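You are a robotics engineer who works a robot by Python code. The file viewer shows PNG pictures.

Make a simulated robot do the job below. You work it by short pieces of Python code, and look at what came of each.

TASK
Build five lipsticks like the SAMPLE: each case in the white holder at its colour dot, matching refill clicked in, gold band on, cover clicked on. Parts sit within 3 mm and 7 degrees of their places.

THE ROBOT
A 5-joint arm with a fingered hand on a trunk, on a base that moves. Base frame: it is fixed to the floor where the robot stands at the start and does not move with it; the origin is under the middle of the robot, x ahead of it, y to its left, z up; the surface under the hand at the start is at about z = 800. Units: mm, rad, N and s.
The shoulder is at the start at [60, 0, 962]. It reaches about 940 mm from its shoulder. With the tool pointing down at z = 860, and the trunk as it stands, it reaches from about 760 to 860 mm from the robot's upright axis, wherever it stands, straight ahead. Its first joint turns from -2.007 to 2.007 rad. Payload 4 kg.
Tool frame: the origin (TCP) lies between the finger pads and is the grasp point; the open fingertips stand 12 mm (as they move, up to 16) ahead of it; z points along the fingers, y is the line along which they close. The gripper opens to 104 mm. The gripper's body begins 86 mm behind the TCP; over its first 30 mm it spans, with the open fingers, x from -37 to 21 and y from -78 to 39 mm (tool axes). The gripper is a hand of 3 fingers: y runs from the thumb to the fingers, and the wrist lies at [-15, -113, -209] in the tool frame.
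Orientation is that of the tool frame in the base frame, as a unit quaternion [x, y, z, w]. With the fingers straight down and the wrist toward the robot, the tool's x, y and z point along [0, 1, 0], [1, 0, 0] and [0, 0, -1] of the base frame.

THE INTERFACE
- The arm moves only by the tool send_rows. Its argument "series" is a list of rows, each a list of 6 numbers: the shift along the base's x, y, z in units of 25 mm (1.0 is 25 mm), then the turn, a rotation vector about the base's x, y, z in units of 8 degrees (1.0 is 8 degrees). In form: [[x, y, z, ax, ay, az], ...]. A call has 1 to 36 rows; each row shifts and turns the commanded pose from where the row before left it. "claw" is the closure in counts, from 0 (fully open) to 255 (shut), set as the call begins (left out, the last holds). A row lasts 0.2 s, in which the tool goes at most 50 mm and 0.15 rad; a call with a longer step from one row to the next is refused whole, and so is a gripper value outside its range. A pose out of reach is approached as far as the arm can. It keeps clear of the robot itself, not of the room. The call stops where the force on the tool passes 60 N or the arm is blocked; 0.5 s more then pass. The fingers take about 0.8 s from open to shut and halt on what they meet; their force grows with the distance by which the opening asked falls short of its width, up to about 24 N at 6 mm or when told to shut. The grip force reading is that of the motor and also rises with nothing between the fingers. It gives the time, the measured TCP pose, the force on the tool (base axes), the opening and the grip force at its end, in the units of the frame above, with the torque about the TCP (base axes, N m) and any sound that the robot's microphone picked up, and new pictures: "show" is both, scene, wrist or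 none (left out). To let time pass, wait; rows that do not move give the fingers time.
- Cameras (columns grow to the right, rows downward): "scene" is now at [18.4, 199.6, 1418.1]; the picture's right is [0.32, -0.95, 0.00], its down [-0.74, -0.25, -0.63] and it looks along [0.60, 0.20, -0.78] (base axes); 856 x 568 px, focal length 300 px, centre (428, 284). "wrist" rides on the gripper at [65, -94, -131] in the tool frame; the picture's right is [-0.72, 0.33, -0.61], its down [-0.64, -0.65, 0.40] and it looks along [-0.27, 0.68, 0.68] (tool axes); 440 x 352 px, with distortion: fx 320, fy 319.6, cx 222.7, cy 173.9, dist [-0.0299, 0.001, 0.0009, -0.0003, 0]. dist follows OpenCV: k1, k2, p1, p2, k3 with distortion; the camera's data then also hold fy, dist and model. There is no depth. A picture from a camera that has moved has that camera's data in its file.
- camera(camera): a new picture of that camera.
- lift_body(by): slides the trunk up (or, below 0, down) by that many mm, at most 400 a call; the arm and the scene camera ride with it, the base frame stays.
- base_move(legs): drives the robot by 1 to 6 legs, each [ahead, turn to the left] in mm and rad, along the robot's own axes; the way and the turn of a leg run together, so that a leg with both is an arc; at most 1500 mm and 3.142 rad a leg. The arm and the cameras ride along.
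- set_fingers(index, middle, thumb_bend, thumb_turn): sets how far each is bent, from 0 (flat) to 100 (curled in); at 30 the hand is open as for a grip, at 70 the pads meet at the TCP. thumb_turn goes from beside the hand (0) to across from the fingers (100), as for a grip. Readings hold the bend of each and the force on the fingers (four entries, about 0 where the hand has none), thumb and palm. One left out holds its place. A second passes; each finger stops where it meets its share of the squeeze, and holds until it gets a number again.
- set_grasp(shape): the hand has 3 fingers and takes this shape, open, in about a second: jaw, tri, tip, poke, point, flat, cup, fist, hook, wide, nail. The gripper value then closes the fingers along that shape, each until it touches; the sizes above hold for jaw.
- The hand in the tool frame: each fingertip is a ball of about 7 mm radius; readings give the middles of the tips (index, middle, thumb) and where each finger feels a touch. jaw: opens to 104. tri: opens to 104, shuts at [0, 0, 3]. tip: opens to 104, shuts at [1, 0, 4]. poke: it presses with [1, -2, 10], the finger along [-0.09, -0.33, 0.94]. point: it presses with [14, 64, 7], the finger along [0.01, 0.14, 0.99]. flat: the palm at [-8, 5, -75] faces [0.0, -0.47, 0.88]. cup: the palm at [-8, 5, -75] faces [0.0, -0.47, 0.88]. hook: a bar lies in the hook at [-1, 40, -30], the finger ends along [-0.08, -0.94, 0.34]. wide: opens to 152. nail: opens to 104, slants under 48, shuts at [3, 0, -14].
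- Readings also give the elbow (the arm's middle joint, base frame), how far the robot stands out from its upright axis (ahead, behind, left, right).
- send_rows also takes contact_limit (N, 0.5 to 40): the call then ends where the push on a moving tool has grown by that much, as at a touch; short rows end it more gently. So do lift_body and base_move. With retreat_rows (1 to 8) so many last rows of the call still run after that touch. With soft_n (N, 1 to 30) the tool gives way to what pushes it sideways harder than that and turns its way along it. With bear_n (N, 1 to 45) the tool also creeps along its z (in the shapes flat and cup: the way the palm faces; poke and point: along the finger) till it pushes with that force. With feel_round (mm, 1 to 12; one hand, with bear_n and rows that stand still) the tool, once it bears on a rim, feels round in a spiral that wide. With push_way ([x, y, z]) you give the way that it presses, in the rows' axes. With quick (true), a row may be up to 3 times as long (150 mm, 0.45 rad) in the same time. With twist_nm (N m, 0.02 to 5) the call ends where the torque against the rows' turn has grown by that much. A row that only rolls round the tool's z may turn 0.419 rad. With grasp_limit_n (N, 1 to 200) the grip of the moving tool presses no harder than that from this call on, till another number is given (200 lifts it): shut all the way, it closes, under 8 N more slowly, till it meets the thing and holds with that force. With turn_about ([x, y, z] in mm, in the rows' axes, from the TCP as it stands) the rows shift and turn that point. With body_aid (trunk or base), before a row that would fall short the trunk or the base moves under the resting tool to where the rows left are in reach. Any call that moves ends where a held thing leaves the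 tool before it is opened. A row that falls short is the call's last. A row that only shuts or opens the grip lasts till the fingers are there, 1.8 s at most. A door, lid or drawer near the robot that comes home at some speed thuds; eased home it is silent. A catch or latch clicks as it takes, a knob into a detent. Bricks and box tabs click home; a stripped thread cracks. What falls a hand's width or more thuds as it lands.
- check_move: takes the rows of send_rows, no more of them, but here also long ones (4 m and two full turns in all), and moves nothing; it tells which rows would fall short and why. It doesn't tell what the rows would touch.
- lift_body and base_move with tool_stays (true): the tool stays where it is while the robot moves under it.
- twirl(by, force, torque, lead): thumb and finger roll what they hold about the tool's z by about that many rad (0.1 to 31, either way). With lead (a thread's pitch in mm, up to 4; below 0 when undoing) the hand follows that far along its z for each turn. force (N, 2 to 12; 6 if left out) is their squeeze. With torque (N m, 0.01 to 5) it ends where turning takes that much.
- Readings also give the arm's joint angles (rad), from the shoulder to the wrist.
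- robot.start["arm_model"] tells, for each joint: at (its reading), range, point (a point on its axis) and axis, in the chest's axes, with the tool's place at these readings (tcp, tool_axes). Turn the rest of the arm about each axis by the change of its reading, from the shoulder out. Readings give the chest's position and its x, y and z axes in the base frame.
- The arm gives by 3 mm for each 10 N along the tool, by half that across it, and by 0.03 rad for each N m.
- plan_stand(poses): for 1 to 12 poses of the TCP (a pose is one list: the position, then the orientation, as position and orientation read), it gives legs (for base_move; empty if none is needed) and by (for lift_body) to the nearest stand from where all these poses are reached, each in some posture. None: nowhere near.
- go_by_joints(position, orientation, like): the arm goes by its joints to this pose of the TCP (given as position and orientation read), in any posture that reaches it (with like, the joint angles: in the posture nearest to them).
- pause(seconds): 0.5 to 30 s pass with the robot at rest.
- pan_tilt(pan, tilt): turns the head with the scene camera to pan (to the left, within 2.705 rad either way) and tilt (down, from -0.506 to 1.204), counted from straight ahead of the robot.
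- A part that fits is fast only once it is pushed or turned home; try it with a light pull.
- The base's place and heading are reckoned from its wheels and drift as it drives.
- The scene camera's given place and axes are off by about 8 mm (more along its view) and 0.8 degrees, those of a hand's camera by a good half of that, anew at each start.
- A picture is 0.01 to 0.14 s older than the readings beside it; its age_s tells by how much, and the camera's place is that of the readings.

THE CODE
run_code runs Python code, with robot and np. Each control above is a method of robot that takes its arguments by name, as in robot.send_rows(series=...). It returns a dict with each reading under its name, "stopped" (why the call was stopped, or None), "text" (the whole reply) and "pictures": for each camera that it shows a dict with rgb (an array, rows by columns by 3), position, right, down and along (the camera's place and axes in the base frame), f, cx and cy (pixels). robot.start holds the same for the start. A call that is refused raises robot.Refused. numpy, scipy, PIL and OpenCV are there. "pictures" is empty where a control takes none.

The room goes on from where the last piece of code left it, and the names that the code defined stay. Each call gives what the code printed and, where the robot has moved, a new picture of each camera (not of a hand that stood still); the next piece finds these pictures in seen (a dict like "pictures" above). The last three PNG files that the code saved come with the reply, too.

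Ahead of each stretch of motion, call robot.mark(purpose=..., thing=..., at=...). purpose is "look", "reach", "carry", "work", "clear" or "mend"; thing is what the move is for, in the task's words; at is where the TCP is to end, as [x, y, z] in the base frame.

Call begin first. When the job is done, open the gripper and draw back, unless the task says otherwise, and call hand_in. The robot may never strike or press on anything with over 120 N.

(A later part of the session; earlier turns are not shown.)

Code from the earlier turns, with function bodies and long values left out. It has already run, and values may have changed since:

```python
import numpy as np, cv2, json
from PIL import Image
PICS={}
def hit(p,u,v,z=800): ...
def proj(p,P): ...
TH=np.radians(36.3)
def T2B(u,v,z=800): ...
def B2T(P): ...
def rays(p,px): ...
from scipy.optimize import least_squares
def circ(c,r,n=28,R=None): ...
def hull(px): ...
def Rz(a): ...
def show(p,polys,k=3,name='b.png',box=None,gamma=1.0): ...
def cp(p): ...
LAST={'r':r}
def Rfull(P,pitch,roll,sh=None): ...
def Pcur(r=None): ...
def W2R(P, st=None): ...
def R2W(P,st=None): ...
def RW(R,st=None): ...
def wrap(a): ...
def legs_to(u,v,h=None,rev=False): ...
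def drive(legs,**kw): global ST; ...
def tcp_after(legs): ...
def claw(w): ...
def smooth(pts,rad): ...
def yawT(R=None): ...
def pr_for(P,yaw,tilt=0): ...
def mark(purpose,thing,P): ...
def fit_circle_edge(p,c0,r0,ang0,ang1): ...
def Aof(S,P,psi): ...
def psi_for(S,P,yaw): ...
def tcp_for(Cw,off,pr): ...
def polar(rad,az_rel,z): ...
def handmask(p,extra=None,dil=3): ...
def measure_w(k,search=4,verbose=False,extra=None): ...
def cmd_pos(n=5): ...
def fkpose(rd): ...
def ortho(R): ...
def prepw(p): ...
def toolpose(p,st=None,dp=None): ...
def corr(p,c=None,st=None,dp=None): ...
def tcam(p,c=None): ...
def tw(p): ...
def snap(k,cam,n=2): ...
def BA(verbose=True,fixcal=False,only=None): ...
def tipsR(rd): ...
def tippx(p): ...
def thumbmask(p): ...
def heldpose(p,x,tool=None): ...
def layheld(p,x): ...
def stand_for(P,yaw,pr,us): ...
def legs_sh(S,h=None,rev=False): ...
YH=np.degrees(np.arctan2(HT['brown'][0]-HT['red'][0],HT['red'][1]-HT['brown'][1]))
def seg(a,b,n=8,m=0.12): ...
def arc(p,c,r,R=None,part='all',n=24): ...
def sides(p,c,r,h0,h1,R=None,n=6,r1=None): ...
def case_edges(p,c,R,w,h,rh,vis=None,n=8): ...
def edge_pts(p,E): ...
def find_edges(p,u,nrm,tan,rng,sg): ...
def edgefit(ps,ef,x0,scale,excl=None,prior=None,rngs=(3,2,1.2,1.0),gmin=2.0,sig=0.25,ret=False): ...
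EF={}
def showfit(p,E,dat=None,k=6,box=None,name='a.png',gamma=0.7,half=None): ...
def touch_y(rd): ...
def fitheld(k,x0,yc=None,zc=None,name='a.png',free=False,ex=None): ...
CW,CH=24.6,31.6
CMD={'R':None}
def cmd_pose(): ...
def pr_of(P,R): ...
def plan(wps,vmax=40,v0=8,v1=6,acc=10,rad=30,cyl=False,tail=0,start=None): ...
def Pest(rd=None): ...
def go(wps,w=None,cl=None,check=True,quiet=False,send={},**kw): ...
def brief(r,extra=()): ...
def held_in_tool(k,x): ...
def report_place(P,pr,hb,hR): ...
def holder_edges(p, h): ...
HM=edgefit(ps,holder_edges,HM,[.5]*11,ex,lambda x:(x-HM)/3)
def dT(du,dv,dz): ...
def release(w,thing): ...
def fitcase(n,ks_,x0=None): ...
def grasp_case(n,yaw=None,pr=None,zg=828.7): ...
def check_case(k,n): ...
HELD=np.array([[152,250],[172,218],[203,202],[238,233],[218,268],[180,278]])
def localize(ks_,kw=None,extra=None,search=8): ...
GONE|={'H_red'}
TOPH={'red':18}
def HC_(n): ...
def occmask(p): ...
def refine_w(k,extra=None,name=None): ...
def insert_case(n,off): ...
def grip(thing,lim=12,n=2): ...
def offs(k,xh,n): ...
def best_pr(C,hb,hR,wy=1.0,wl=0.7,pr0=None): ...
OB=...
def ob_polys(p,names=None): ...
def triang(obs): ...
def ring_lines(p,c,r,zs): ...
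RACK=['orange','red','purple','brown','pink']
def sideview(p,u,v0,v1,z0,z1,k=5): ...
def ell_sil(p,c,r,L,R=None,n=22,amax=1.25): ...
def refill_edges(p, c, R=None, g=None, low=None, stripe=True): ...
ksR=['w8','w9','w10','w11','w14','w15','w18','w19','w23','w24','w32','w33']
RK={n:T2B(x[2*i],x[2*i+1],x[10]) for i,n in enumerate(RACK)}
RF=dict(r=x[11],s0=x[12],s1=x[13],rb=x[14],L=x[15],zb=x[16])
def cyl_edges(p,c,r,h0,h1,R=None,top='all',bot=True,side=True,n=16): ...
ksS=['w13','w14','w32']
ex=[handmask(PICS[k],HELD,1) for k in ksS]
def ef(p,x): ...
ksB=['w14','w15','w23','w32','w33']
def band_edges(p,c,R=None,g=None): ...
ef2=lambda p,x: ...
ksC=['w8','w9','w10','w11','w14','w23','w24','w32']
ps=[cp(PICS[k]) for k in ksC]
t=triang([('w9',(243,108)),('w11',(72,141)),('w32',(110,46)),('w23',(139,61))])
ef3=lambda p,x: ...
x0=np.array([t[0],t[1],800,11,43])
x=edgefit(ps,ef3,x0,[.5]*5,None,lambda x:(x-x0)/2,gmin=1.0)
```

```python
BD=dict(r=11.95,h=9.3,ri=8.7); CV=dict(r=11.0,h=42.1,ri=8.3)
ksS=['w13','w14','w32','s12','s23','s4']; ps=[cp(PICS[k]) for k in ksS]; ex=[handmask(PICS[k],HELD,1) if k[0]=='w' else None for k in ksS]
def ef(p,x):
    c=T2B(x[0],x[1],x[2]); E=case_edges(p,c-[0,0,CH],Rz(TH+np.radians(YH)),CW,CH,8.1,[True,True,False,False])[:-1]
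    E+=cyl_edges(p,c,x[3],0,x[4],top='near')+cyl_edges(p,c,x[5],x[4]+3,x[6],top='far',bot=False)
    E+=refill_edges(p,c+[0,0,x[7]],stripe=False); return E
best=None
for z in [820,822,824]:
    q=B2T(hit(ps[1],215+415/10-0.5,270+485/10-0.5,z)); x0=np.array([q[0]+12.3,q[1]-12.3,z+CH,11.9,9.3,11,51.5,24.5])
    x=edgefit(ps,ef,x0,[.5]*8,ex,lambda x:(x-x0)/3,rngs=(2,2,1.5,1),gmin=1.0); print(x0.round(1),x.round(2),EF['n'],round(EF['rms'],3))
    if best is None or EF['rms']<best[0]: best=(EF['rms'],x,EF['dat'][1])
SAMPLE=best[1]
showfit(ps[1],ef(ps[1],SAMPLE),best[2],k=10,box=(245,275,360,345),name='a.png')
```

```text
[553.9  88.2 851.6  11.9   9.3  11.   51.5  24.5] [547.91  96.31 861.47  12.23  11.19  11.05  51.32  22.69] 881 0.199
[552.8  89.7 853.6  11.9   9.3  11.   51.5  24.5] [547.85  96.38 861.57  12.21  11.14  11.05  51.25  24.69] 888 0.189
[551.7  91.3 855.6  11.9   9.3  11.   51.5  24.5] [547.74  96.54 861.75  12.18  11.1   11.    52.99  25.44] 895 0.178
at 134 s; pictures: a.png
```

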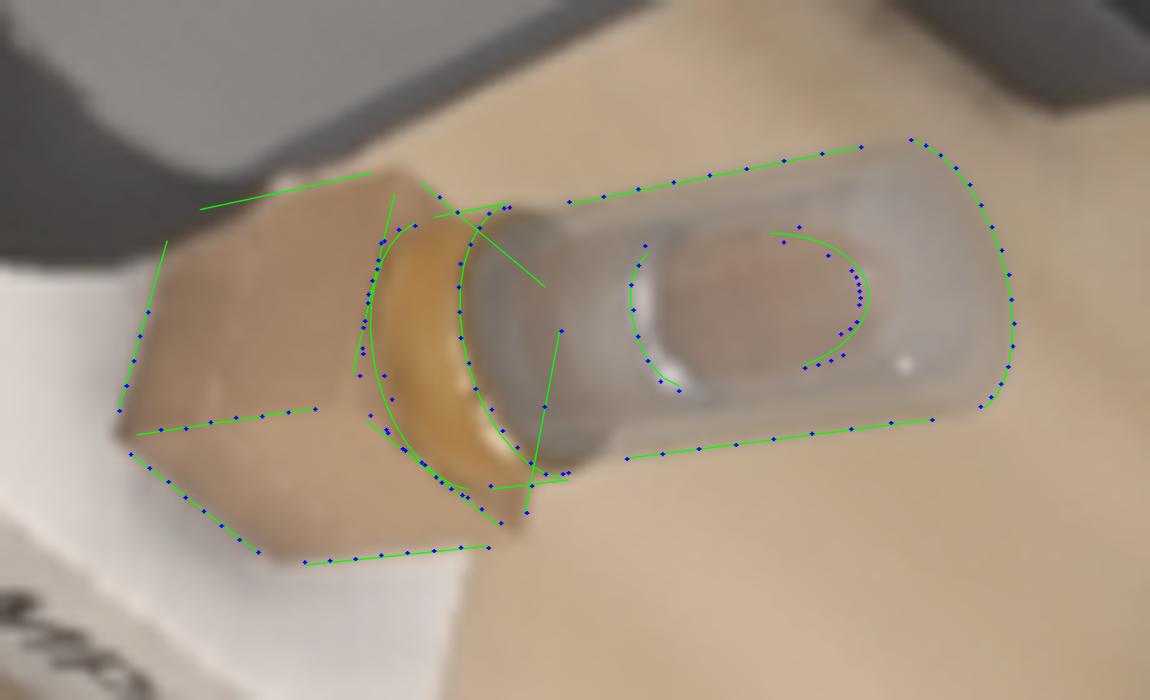

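```python
OB['sample']=[(548,96,13,116),(523,573,59,134,30)]
PR0=np.array([0.,0.])
def grasp_refill(n): return tcp_for(RK[n]+[0,0,-6],[-2.3,0.5,3.8],PR0)
G=grasp_refill('orange'); print(B2T(R2W(G)))
release(36,'orange case')
mark('reach','orange refill',G)
r=go([(CMD['P']+[0,0,62],None),(G+[0,0,50],PR0),(G,PR0)],w=30,rad=26,vmax=38,v1=2,acc=6)
snap('w34','wrist',4); snap('s24','scene',4)
def check_refill(k,n):
    p=cp(PICS[k]); Pt,Rt=tw(p); c=B2T(RK[n])
    ef=lambda p,x:refill_edges(p,T2B(x[0],x[1],x[2]))
    x=edgefit([p],ef,c,[1,1,1],[thumbmask(PICS[k])],lambda x:np.array([(x[2]-c[2])/0.3]),rngs=(4,3,2,1.2,1))
    t=(T2B(*x)-Pt)@Rt; print(n,(x-c).round(2),'n',EF['n'],round(EF['rms'],2),'tube top in tool',t.round(2)); showfit(p,ef(p,x),EF['dat'][0],k=7,half=60); return t
tt=check_refill('w34','orange')
```

```text
[784.84035945 407.72602767 849.29037145]
t 135.5 stop None T [493.4 291.2 834.8] F [-0.01, -0.01, 0.38] w 36.5 g 0.0 finger forces: [0.1, 0.0, 0.1, 0.0, 0.0, 0.0]
t 139.2 stop None T [785.  409.4 848.9] F [0.2, -0.1, 0.1] w 29.4 g 0.1
   rows 17 err uvz [ 0.1  1.7 -0.4] pr [-0.   -0.09] yaw 10.74
orange [0.63 0.9  0.39] n 34 0.14 tube top in tool [-3.11  0.64 -2.98]
at 139 s; pictures: scene, wrist, a.png
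```

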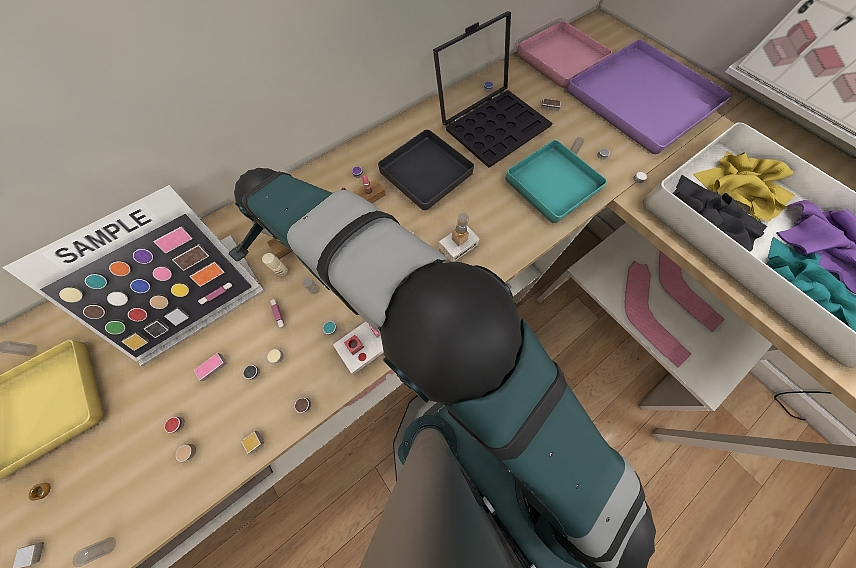

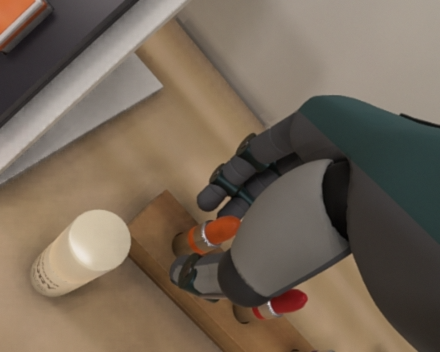

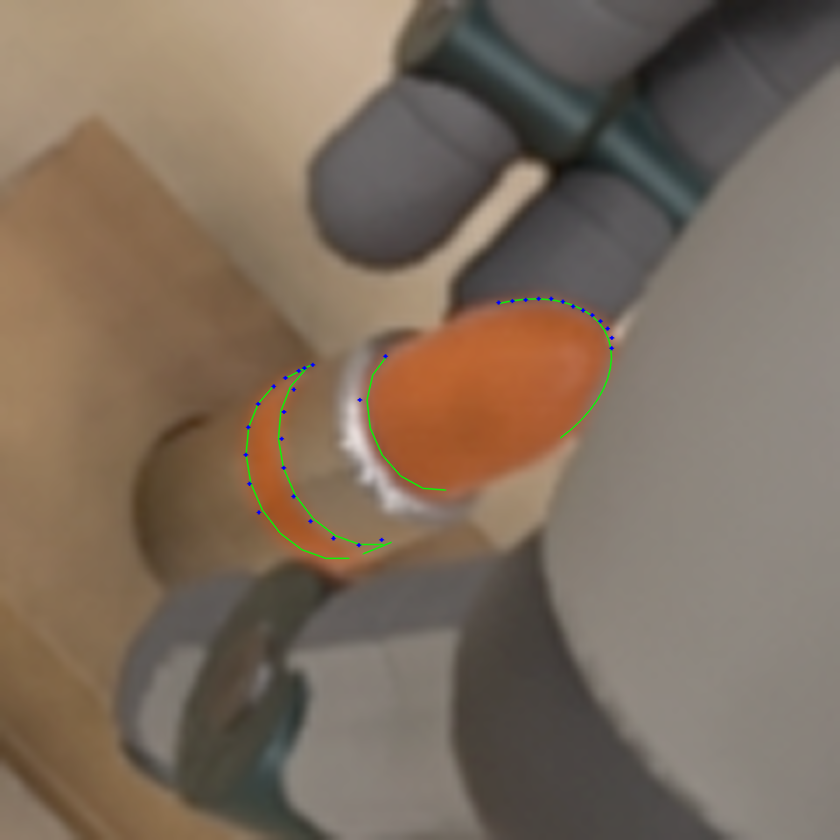

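```python
r=grip('orange refill',18,3); print(r['ft_force'],r['moment'])
snap('w35','wrist',4); show(cp(PICS['w35']),[],k=8,box=(150,170,280,300),name='a.png',gamma=0.7)
```

```text
t 141.1 stop None T [784.9 409.3 848.2] F [-0.04, 0.21, 0.09] w 8.5 g 12.6 finger forces: [3.7, 6.5, 0.0, 0.1, 8.5, 0.0] fingertips: [[5.9, 7.9, 2.7], [-12.2, 13.4, 3.5], [1.7, -9.8, 2.1]]
   > touch: [[2.2, 5.1, 3.3], [-9.2, 8.9, 3.5], [-2.2, -5.0, 3.5]]
[0.8, 0.0, -0.4] [0.02, 0.01, -0.02]
at 141 s; pictures: scene, wrist, a.png
```

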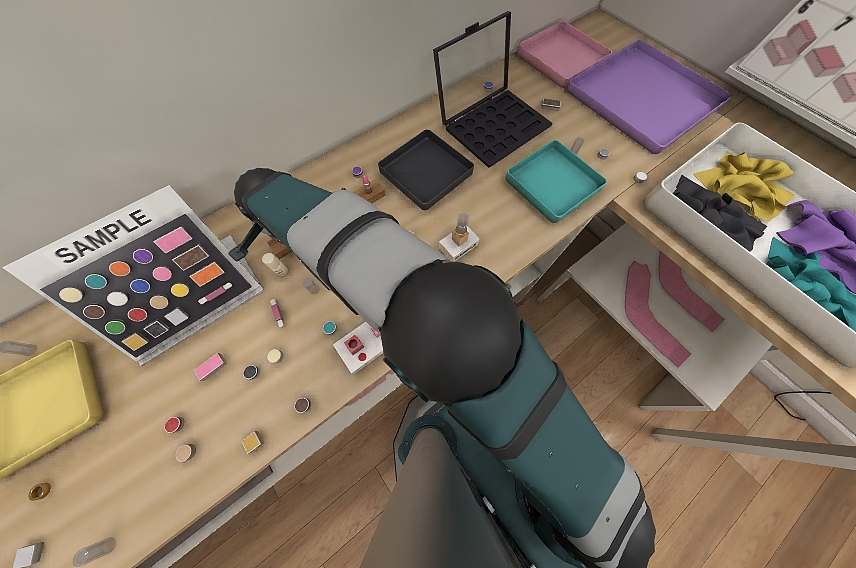

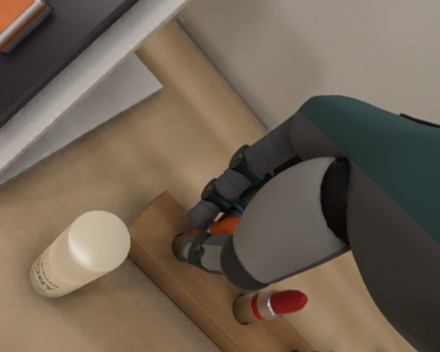

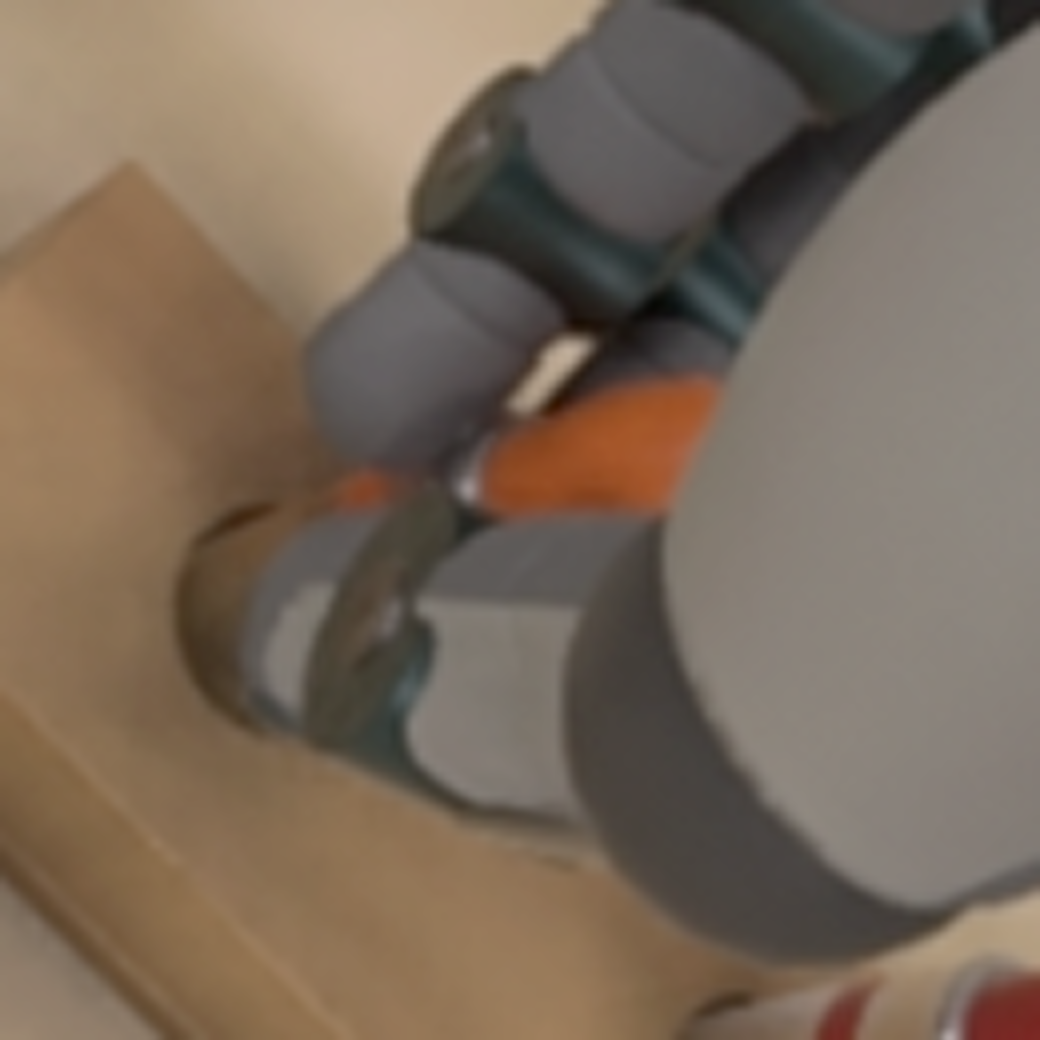

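```python
def circfit(rd,rad):
    t=np.array(rd['touch'],float)[:,:2]; o=least_squares(lambda c:np.hypot(*(t-c).T)-rad,t.mean(0)); return o.x,o.fun
print(circfit(LAST['r'],7.8))
def sideview2(p,c,d,half,z0,z1,k=12):
    S_,Z=np.meshgrid(np.arange(-half,half,1/k),np.arange(z1,z0,-1/k)); P=c[None,None,:]*[1,1,0]+S_[...,None]*d+Z[...,None]*[0,0,1]; px=proj(p,P).astype(np.float32)
    o=cv2.remap(np.clip((p['rgb']/255.)**0.7*255,0,255).astype(np.uint8),px[...,0],px[...,1],cv2.INTER_CUBIC)
    for z in range(int(z0),int(z1),2): y=int((z1-z)*k); cv2.line(o,(0,y),(14,y),(0,0,255),1); cv2.putText(o,str(z),(16,y+4),0,0.35,(0,0,255),1)
    return o
ims=[]
for k,v in [('w11',400.),('w34',425.),('w10',380.)]:
    ims.append(sideview2(cp(PICS[k]),T2B(786.-18,v),T2B(0.,-1.,0),18,794,836))
R_=Rz(TH+np.radians(10.9)); ims.append(sideview2(cp(PICS['w3']),T2B(938.6,-8.6)-R_[:,0]*12.3,-R_[:,1],18,794,836))
Image.fromarray(np.hstack(ims)).save('a.png')
```

```text
(array([-5.07000188,  2.26713473]), array([0.00243891, 0.01356425, 0.01333206]))
at 141 s; pictures: a.png
```

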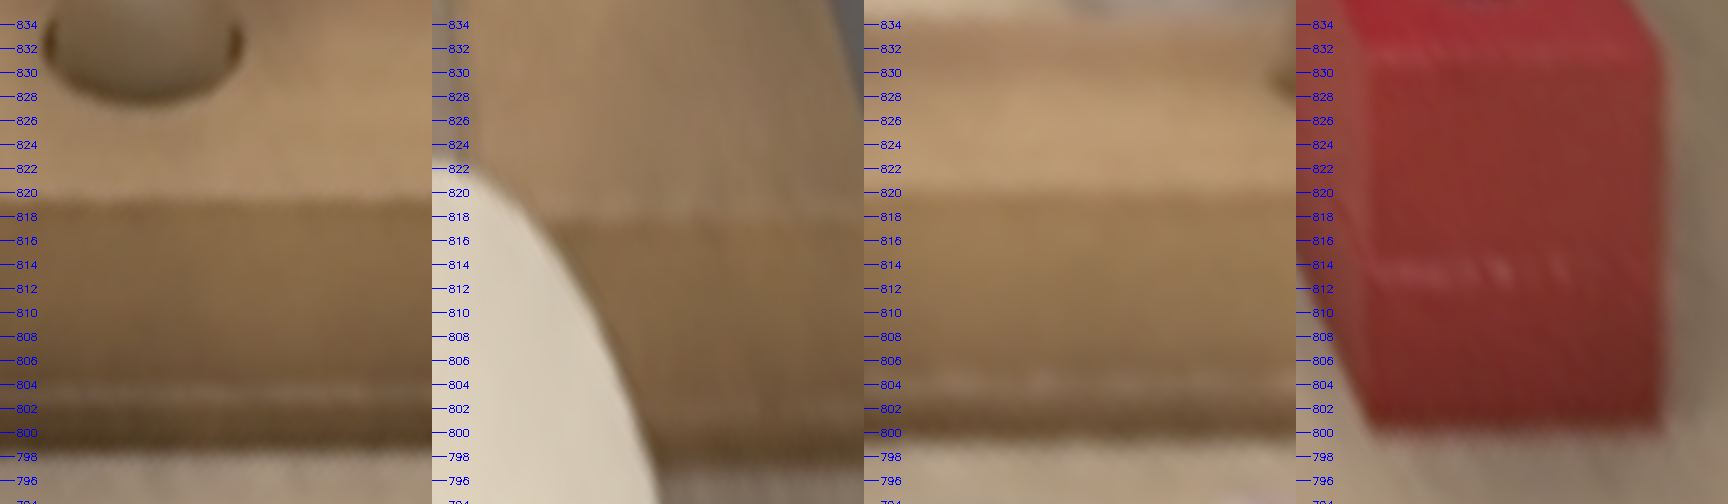

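```python
RL=46.5; ZC=HM[2]-14.2+CH; print(ZC)
def socket(n): return HC_(n)*[1,1,0]+[0,0,ZC]
hb=np.array([-4.,1.5,43.5])
G=tcp_for(socket('orange')+[0,0,6],hb,PR0)
mark('carry','orange refill',G-[0,0,24])
r=go([(CMD['P']+[0,0,62],PR0),(G+[0,0,22],PR0),(G,PR0)],rad=[28,12],v0=4,acc=6,vmax=36,v1=2)
print(r['finger forces'],r['fingertips'],circfit(r,7.8))
snap('w36','wrist',4); refine_w('w36',HELD)
p=cp(PICS['w36']); Pt,Rt=tw(p)
show(p,[proj(p,circ(Pt+Rt@hb,7.8)),proj(p,circ(socket('orange'),8.1))],k=10,box=(130,190,260,310),name='a.png',gamma=0.7)
```

```text
838.8851399326535
t 144.9 stop None T [488.7 296.1 887.7] F [-0.2, 1.1, -0.8] w 6.3 g 12.7
   > touch: [[0.3, 4.1, 2.5], [-10.1, 8.9, 3.9], [-2.6, -4.6, 2.5]]
   rows 17 err uvz [-1.   0.9 -0.6] pr [-0.26  0.09] yaw 2.16
[2.8, 9.7, 0.0, 0.1, 10.6, 0.0] [[6.1, 5.9, 2.3], [-12.2, 13.4, 3.5], [0.2, -9.9, 2.7]] (array([-7.13277584,  1.71441988]), array([ 0.00622503, -0.02587748, -0.02710124]))
dp [ 0.21  0.09 -0.29 -0.01  0.    0.06] n 87 med 0.07
at 145 s; pictures: scene, wrist, a.png
```

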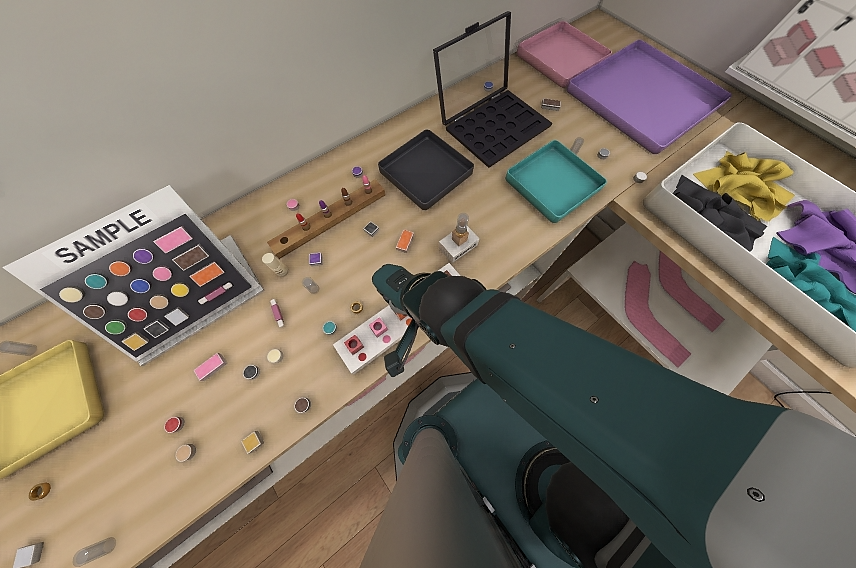

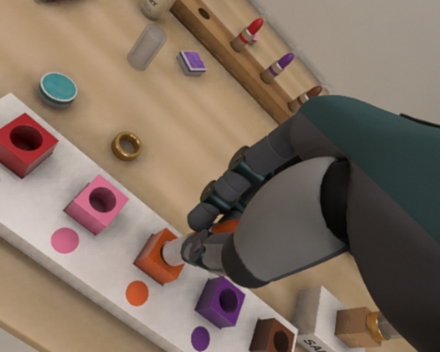

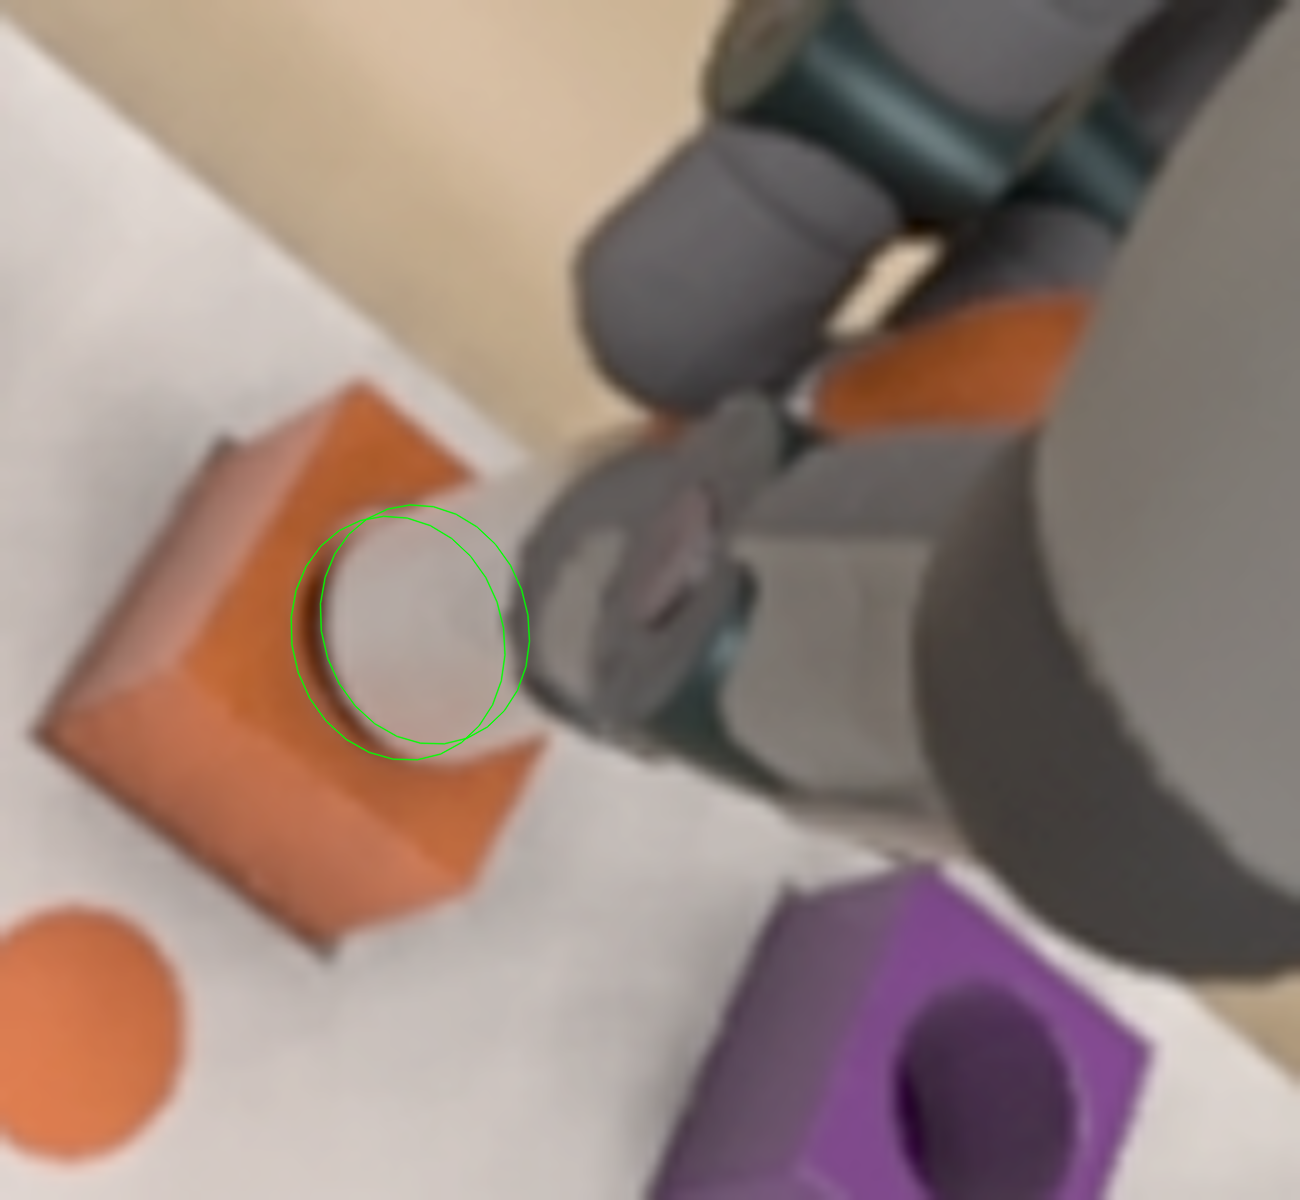

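```python
def polymask(*pls):
    m=np.zeros((352,440),np.uint8)
    for pl in pls: cv2.fillPoly(m,[np.round(np.array(pl)).astype(np.int32)],1)
    return m>0
def frame(a):
    a=a/np.linalg.norm(a); x=np.cross([0,1.,0],a); x/=np.linalg.norm(x); return np.stack([x,np.cross(a,x),a],1)
def fingermask(p,dil=2):
    c=tippx(p); m=np.zeros((352,440),np.uint8); f=lambda q:tuple(int(round(a)) for a in q)
    cv2.circle(m,f(c[2]),15,1,-1); cv2.line(m,f(c[2]+[10,2]),f(c[2]+[60,14]),1,38); cv2.line(m,f(c[2]+[8,-8]),f(c[2]+[9,-10]),1,14)
    cv2.fillPoly(m,[np.array([[236,222],[250,195],[300,160],[440,160],[440,352],[352,255],[270,292],[240,292],[221,270],[222,245]],np.int32)+np.round((c[2]-[197,249])*0.5).astype(np.int32)],1)
    cv2.circle(m,f(c[0]),13,1,-1); cv2.line(m,f(c[0]),f(c[0]+[50,-55]),1,28); cv2.line(m,f(c[1]),f(c[1]+[50,-45]),1,26)
    return cv2.dilate(m,np.ones((2*dil+1,2*dil+1),np.uint8))>0
def fit_tube(k,zb,x0,gc,name='a.png',rt=7.75):
    p=cp(PICS[k]); Pt,Rt=tw(p); g=Pt+Rt@np.array([gc[0],gc[1],3.2])
    def pose(x):
        b=Pt+Rt@np.array([x[0],x[1],zb]); return b,frame(g-b)
    def ef(p,x):
        b,R=pose(x); return [arc(p,b,x[2],R,'near',18)]+sides(p,b,x[2],0,14,R,5)
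    x=edgefit([p],ef,[*x0,rt],[1,1,.3],[fingermask(p)],lambda x:np.array([(x[2]-rt)/0.15]),rngs=(4,3,2,1.2,1),gmin=3)
    b,R=pose(x); print('tube bottom in tool',x.round(2),'n',EF['n'],round(EF['rms'],2),'lean u,v',np.degrees((Rz(-TH)@R)[:2,2]).round(2))
    return b,R,x,ef(p,x),EF['dat'][0]
def fit_seated(k,n,ex,z=None,hole=False):
    p=cp(PICS[k]); c=B2T(HC_(n)); z=ZC if z is None else z
    def ef(p,x):
        c=T2B(x[0],x[1],x[3]); R=Rz(TH+np.radians(x[2])); sq=np.array([[1,1,0],[-1,1,0],[-1,-1,0],[1,-1,0]])*CW/2; Tp=c+sq@R.T; E=[]
        for i in range(4):
            E.append(seg(Tp[i],Tp[(i+1)%4],8))
            if vis[i] or vis[i-1]: E.append(seg(Tp[i],Tp[i]-[0,0,13],4))
        if hole: E.append(arc(p,c,8.15,R,n=20))
        return E
    d=B2T(p['position'])-c; vis=[d[1]>13,d[0]<-13,d[1]<-13,d[0]>13]
    x0=np.array([*SEAT.get(n,[c[0],c[1],YH])[:3],z])
    x=edgefit([p],ef,x0,[.5,.5,1,.3],[ex],lambda x:np.r_[(x[:2]-x0[:2])/1.0,(x[2]-YH)/2,(x[3]-z)/0.25],rngs=(2.5,2,1.2,1))
    print(n,'case off pocket',(x[:2]-c[:2]).round(2),'yaw',x[2].round(1),'z',x[3].round(2),'n',EF['n'],round(EF['rms'],2))
    return x,ef(p,x),EF['dat'][0]
SEAT={}
def both(k,E,D,**kw): showfit(cp(PICS[k]),sum(E,[]),tuple(np.concatenate([d[i] for d in D]) for i in range(3)),**{**dict(k=9,half=50),**kw})
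gc,_=circfit(LAST['r'],7.8)
b,R,xt,E1,D1=fit_tube('w36',43.5,[-5,1.5],gc)
p=cp(PICS['w36']); ex=fingermask(p)|cv2.dilate(polymask(hull(proj(p,np.vstack([circ(b,7.8),circ(b+R[:,2]*45,7.8)])))).astype(np.uint8),np.ones((5,5),np.uint8)).astype(bool)
xs,E2,D2=fit_seated('w36','orange',ex)
both('w36',[E1,E2],[D1,D2])
print('bottom - socket',(B2T(b)-xs[[0,1,3]]).round(2))
for n in ['red','pink','purple']: SEAT[n]=fit_seated('w36',n,handmask(PICS['w36']),hole=True)[0]
```

```text
tube bottom in tool [-4.8   1.02  8.01] n 27 0.11 lean u,v [ 1.29 -3.21]
orange case off pocket [ 1.02 -0.49] yaw -0.1 z 838.99 n 33 0.14
bottom - socket [-2.28  0.28  5.02]
red case off pocket [ 0.22 -0.7 ] yaw 0.4 z 839.28 n 55 0.11
pink case off pocket [-0.08 -0.33] yaw 0.4 z 839.41 n 60 0.25
purple case off pocket [-0.5   0.72] yaw 1.0 z 838.94 n 36 0.13
at 145 s; pictures: a.png
```

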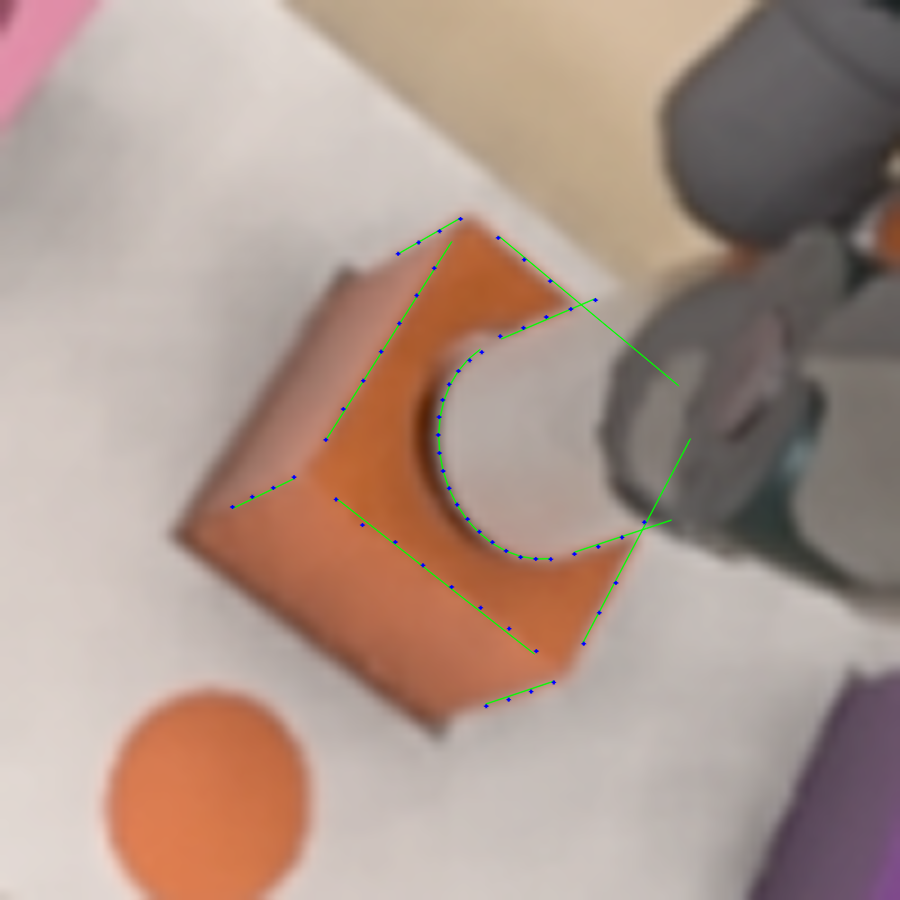

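```python
SEAT['orange']=xs
def upright_pr(C,hb,ha,pr0):
    def f(pr):
        P=tcp_for(C,hb,pr); a=RW(Rfull(P,*pr)[0])@ha; return np.degrees(a[:2])
    return least_squares(f,pr0).x
def sock(n): return T2B(SEAT[n][0],SEAT[n][1],ZC+0.2)
Pt,Rt=tw(PICS['w36']); hb=(b-Pt)@Rt; ha=R[:,2]@Rt; bias=W2R(Pt)-CMD['P']; print('bias',B2T(bias).round(2))
PRH=upright_pr(sock('orange'),hb,ha,PR0); print(np.degrees(PRH))
G=tcp_for(sock('orange')+[0,0,2.5],hb,PRH)-0.4*bias
r=go([(G,PRH)],v0=4,v1=2,acc=2,vmax=8); print(r['finger forces'],circfit(r,7.8))
def look_tube(k,n,x0,zb=43.5):
    snap(k,'wrist',4); refine_w(k,HELD); gc,_=circfit(LAST['r'],7.8)
    b,R,xt,E1,D1=fit_tube(k,zb,x0,gc,rt=7.9)
    p=cp(PICS[k]); ex=fingermask(p)|cv2.dilate(polymask(hull(proj(p,np.vstack([circ(b,7.8),circ(b+R[:,2]*45,7.8)])))).astype(np.uint8),np.ones((5,5),np.uint8)).astype(bool)
    xs,E2,D2=fit_seated(k,n,ex); both(k,[E1,E2],[D1,D2]); off=B2T(b)-xs[[0,1,3]]; print('bottom - socket',off.round(2)); SEAT[n]=xs
    return b,R,xt,off
b,R,xt,off=look_tube('w37','orange',xt[:2])
```

```text
bias [-0.71  0.62 -0.88]
[ 1.10407817 -5.36360088]
t 146.6 stop None T [489.3 297.8 885.1] F [-0.6, 0.2, 1.2] w 6.3 g 12.7
   > touch: [[0.8, 3.7, 2.9], [-10.4, 8.4, 4.1], [-1.8, -5.4, 2.7]]
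   rows 7 err uvz [-0.7  0.3  0. ] pr [ 1.22 -5.02] yaw 6.92
[2.8, 9.7, 0.0, 0.1, 10.6, 0.1] (array([-6.54887681,  1.22654252]), array([-0.04603442,  0.34184512,  0.35247795]))
dp [ 0.77 -0.02 -0.12 -0.01  0.01  0.03] n 82 med 0.08
tube bottom in tool [-4.88  1.2   8.08] n 26 0.06 lean u,v [-1.14  0.63]
orange case off pocket [ 1.16 -0.52] yaw -0.2 z 839.03 n 33 0.12
bottom - socket [ 0.2  -0.08  3.06]
at 147 s; pictures: scene, wrist, a.png
```

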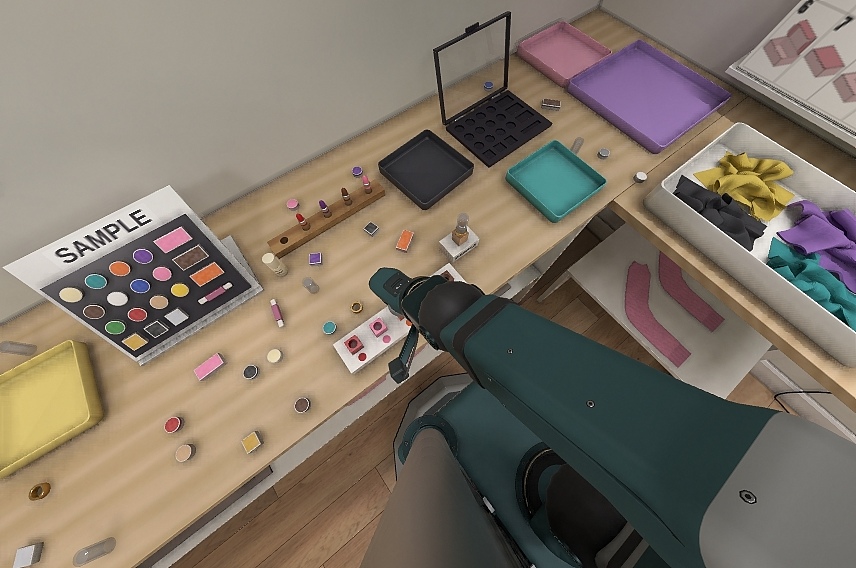

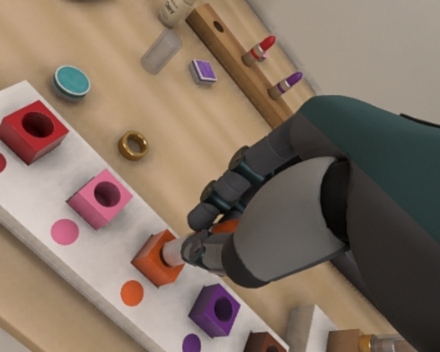

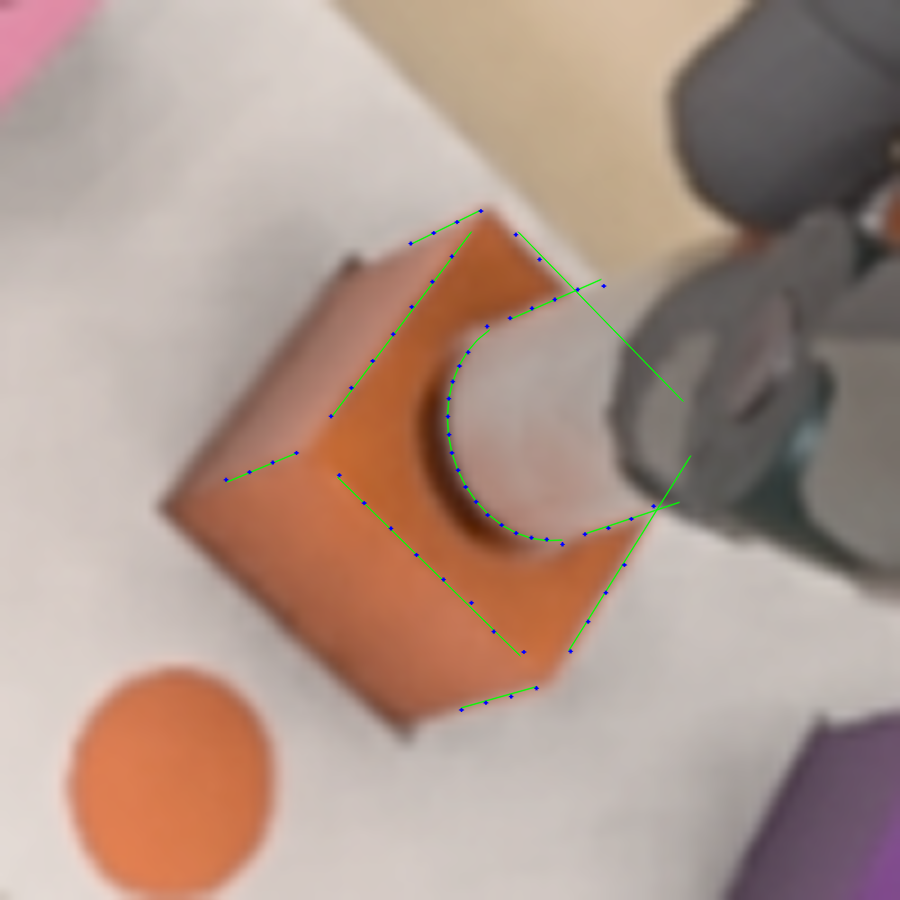

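```python
def lower(d,off=(0,0),lim=3,step=3.0,pr=None,**send):
    P0=cmd_pos(4).mean(0); G=P0+dT(-off[0],-off[1],-d)
    r=go([(P0+dT(-off[0],-off[1],-min(2,d/2)),pr),(G,pr)],rad=1,v0=min(step,2),v1=min(step,2),acc=0.7,vmax=step,send=dict(contact_limit=lim,**send))
    dz=P0[2]-cmd_pos(2).mean(0)[2]; print('went down',round(dz,1),'fingers',r['finger forces']); return dz
mark('carry','orange refill',CMD['P']-[0,0,21.5])
H0=off[2]
dz=lower(H0+19.5,off[:2]); print('depth',dz-H0)
```

```text
t 149.1 stop stopped in row 9: the force on the tool changed by as much as was asked; the commanded pose now lies on the row's line, as far along as the tool got T [490.  297.8 864.8] F [0.2, 0.7, 0.4] w 6.9 g 16.5
   > touch: [[0.6, 4.5, 3.4], [-10.1, 9.1, 4.4], [-1.4, -4.5, 4.1]]
   > heard: snap
   > stopped in row 9: the force on the tool changed by as much as was asked; the commanded pose now lies on the row's line, as far along as the tool got
   rows 9 err uvz [0.3 0.5 2.3] pr [ 1.22 -5.07] yaw 6.92
went down 20.8 fingers [3.2, 11.2, 0.0, 0.0, 12.7, 0.0]
depth 17.710474998714403
at 149 s; pictures: scene, wrist
```

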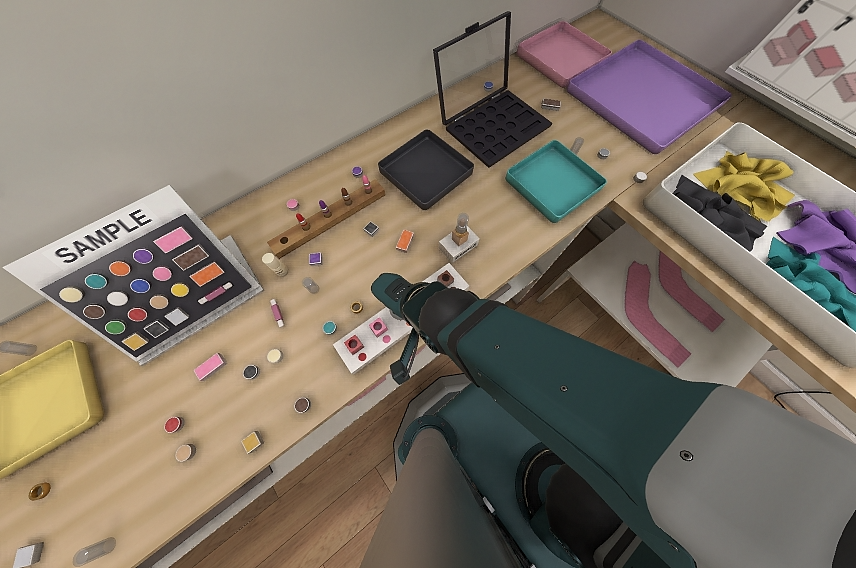

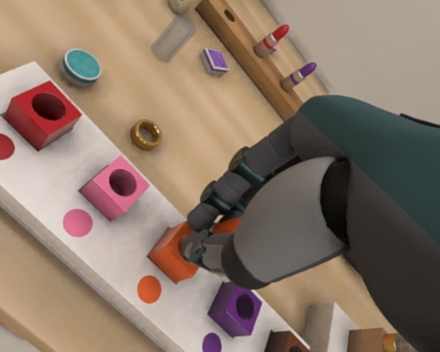

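```python
mark('work','orange refill',Pcur())
dz=lower(4,lim=7,step=1.0)
def case_z(k,n,extra=None):
    snap(k,'wrist',3); refine_w(k,HELD); p=cp(PICS[k]); Pt,Rt=tw(p)
    ex=fingermask(p)|polymask(hull(proj(p,np.vstack([circ(sock(n),13 if extra else 10),circ(sock(n)+[0,0,45],13 if extra else 10)]))))
    def ef(p,x):
        c=T2B(x[0],x[1],x[3]); R=Rz(TH+np.radians(x[2])); sq=np.array([[1,1,0],[-1,1,0],[-1,-1,0],[1,-1,0]])*CW/2; Tp=c+sq@R.T
        return [seg(Tp[i],Tp[(i+1)%4],8) for i in range(4)]+[seg(Tp[i],Tp[i]-[0,0,13],4) for i in range(3)]
    x0=np.array([*SEAT[n][:3],ZC+0.2]); x=edgefit([p],ef,x0,[.5,.5,1,1],[ex],lambda x:np.r_[(x[:2]-x0[:2])/0.4,(x[2]-x0[2])/2],rngs=(4,3,2,1.2,1))
    print(n,'case top z',x.round(2),'n',EF['n'],round(EF['rms'],2)); return x,show(p,[proj(p,e[0]) for e in ef(p,x0)],k=7,box=(130,190,250,310),name=None)
x1,i1=case_z('w38','orange')
P0=cmd_pos(4).mean(0)
r=go([(P0+[0,0,4.5],None)],v0=1.5,v1=1.5,acc=0,vmax=1.5,send=dict(contact_limit=12))
x2,i2=case_z('w39','orange')
Image.fromarray(np.hstack([i1,i2])).save('a.png')
```

```text
t 150.8 stop stopped in row 5: the force on the tool changed by as much as was asked; the commanded pose now lies on the row's line, as far along as the tool got T [489.9 297.7 863.6] F [-1.4, 0.1, 2.6] w 7.5 g 18.5
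   > touch: [[1.1, 4.5, 3.6], [-10.5, 8.7, 3.2], [-1.8, -4.5, 2.6]]
   > stopped in row 5: the force on the tool changed by as much as was asked; the commanded pose now lies on the row's line, as far along as the tool got
   rows 5 err uvz [0.2 0.4 3.4] pr [ 1.22 -4.96] yaw 6.92
went down 0.6 fingers [4.4, 12.9, 0.0, 0.0, 14.8, 0.1]
dp [ 0.08  0.05 -0.41 -0.01  0.03  0.06] n 83 med 0.09
orange case top z [492.   290.96  -1.72 839.42] n 28 0.12
t 151.9 stop None T [489.3 297.  866.7] F [-1.1, -0.2, -0.1] w 7.9 g 12.9
   > touch: [[1.3, 4.0, 3.1], [-10.5, 9.1, 3.6], [-2.7, -5.1, 1.6]]
   rows 4 err uvz [-0.5 -0.4 -1.5] pr [ 1.22 -5.27] yaw 6.92
dp [-0.19  0.24 -0.2   0.03  0.04  0.03] n 83 med 0.1
orange case top z [491.91 290.64  -2.89 842.45] n 29 0.11
at 152 s; pictures: scene, wrist, a.png
```

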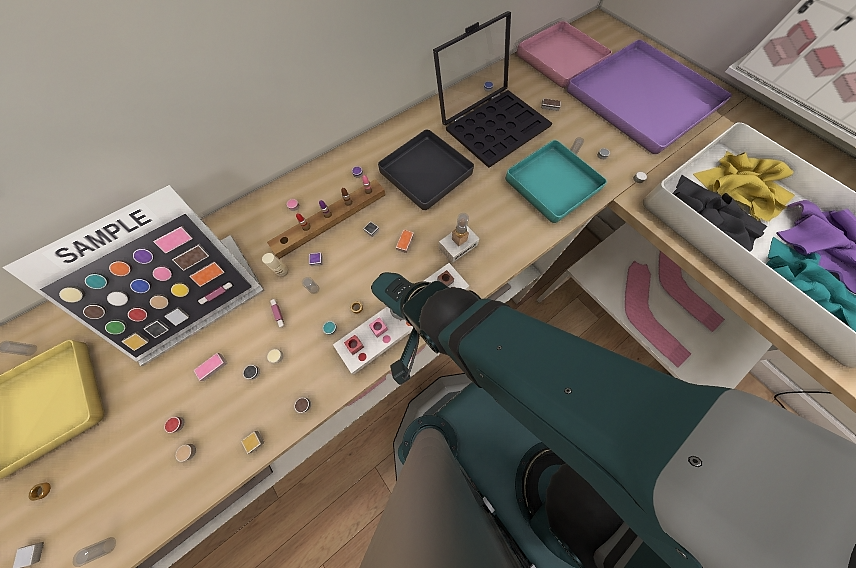

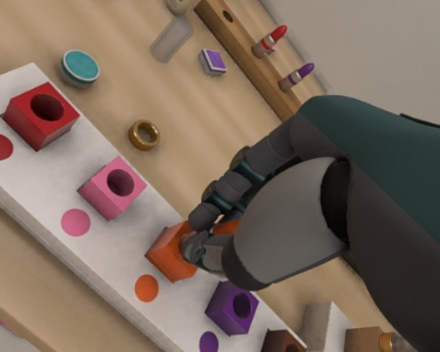

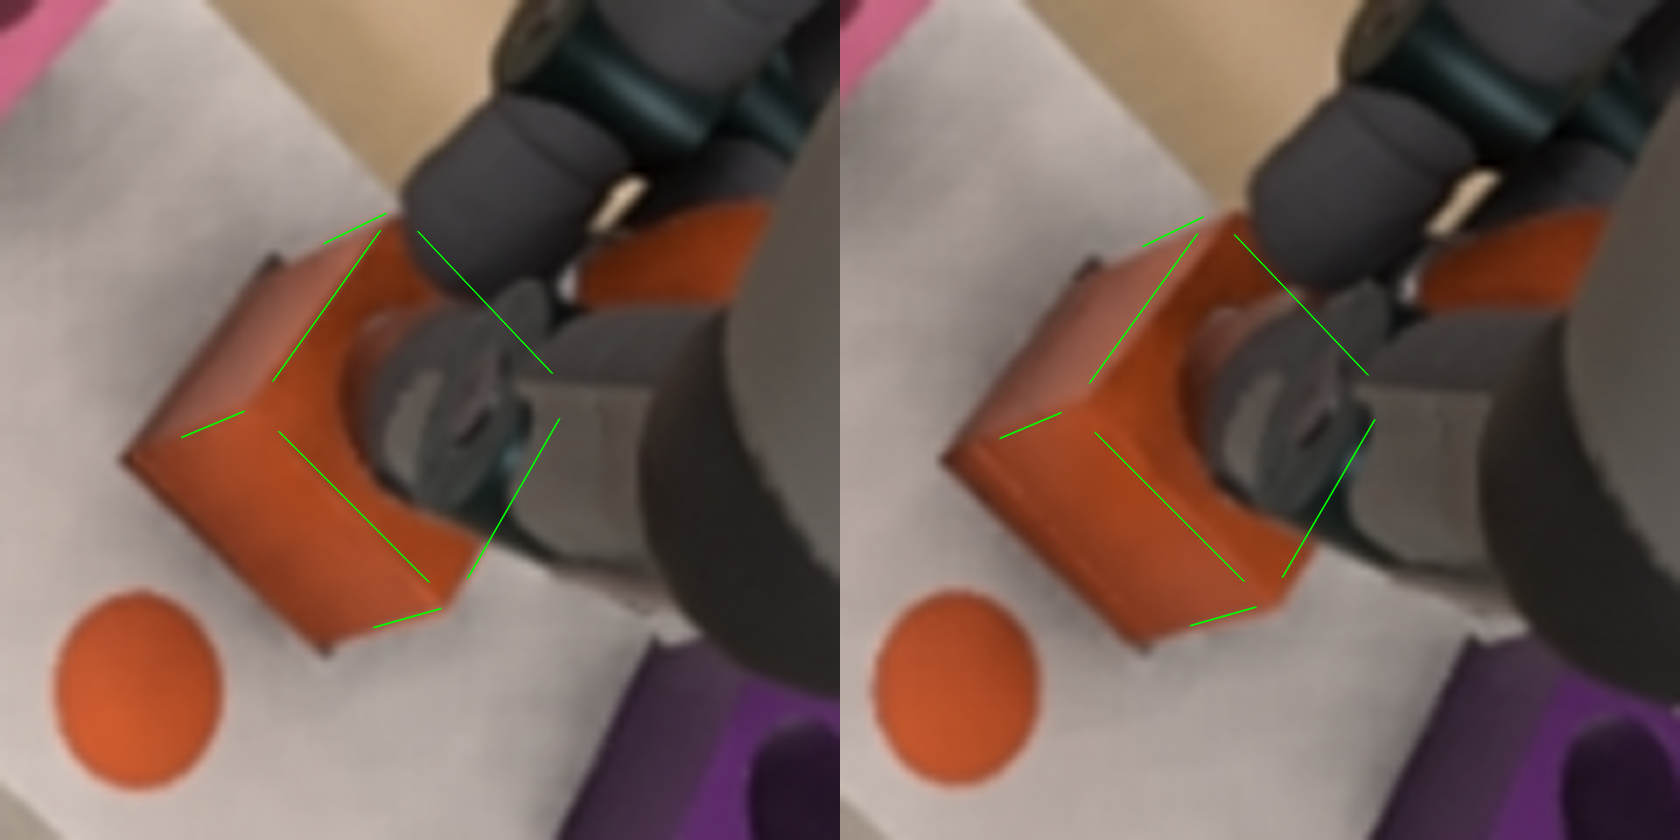

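```python
dz=lower(6,lim=2.5,step=1.6)
TOPH['orange']=67
def grasp_refill(n): return tcp_for(RK[n]+[0,0,-6]+T2B(0.5,0.3,0),[-1.0,0.8,3.8],PR0)
def to_refill(n,prev,k):
    G=grasp_refill(n)
    release(34,prev)
    mark('reach',n+' refill',G)
    P0=cmd_pos(3).mean(0)
    r=go([(P0+[0,0,44],None),(G+[0,0,52],PR0),(G,PR0)],w=30,rad=[20,26],v0=6,vmax=38,v1=2,acc=6)
    snap(k,'wrist',4); return check_refill(k,n)
tt=to_refill('red','orange refill','w40')
```

```text
t 153.4 stop stopped in row 4: the force on the tool changed by as much as was asked; the commanded pose now lies on the row's line, as far along as the tool got T [489.8 297.8 863.4] F [0.1, 0.0, 0.8] w 7.7 g 15.3
   > touch: [[2.0, 2.9, 3.0], [-9.2, 9.4, 3.8], [-1.6, -4.9, 3.1]]
   > stopped in row 4: the force on the tool changed by as much as was asked; the commanded pose now lies on the row's line, as far along as the tool got
   rows 4 err uvz [0.  0.1 1.4] pr [ 1.22 -5.05] yaw 6.92
went down 3.8 fingers [4.3, 13.0, 0.0, 0.0, 13.4, 0.1]
t 154.6 stop None T [489.8 297.9 863.3] F [-0.2, 0.17, 0.22] w 35.9 g 0.1 finger forces: [0.1, 0.0, 0.1, 0.0, 0.0, 0.0]
t 158.2 stop None T [783.8 351.6 850.1] F [0.2, 0.3, -1.0] w 29.2 g 0.1
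   rows 16 err uvz [-2.2  0.8  0.8] pr [-0.11 -0.15] yaw 6.06
red [-0.78 -0.35  0.27] n 39 0.21 tube top in tool [-2.8   1.47 -1.68]
at 158 s; pictures: scene, wrist, a.png
```

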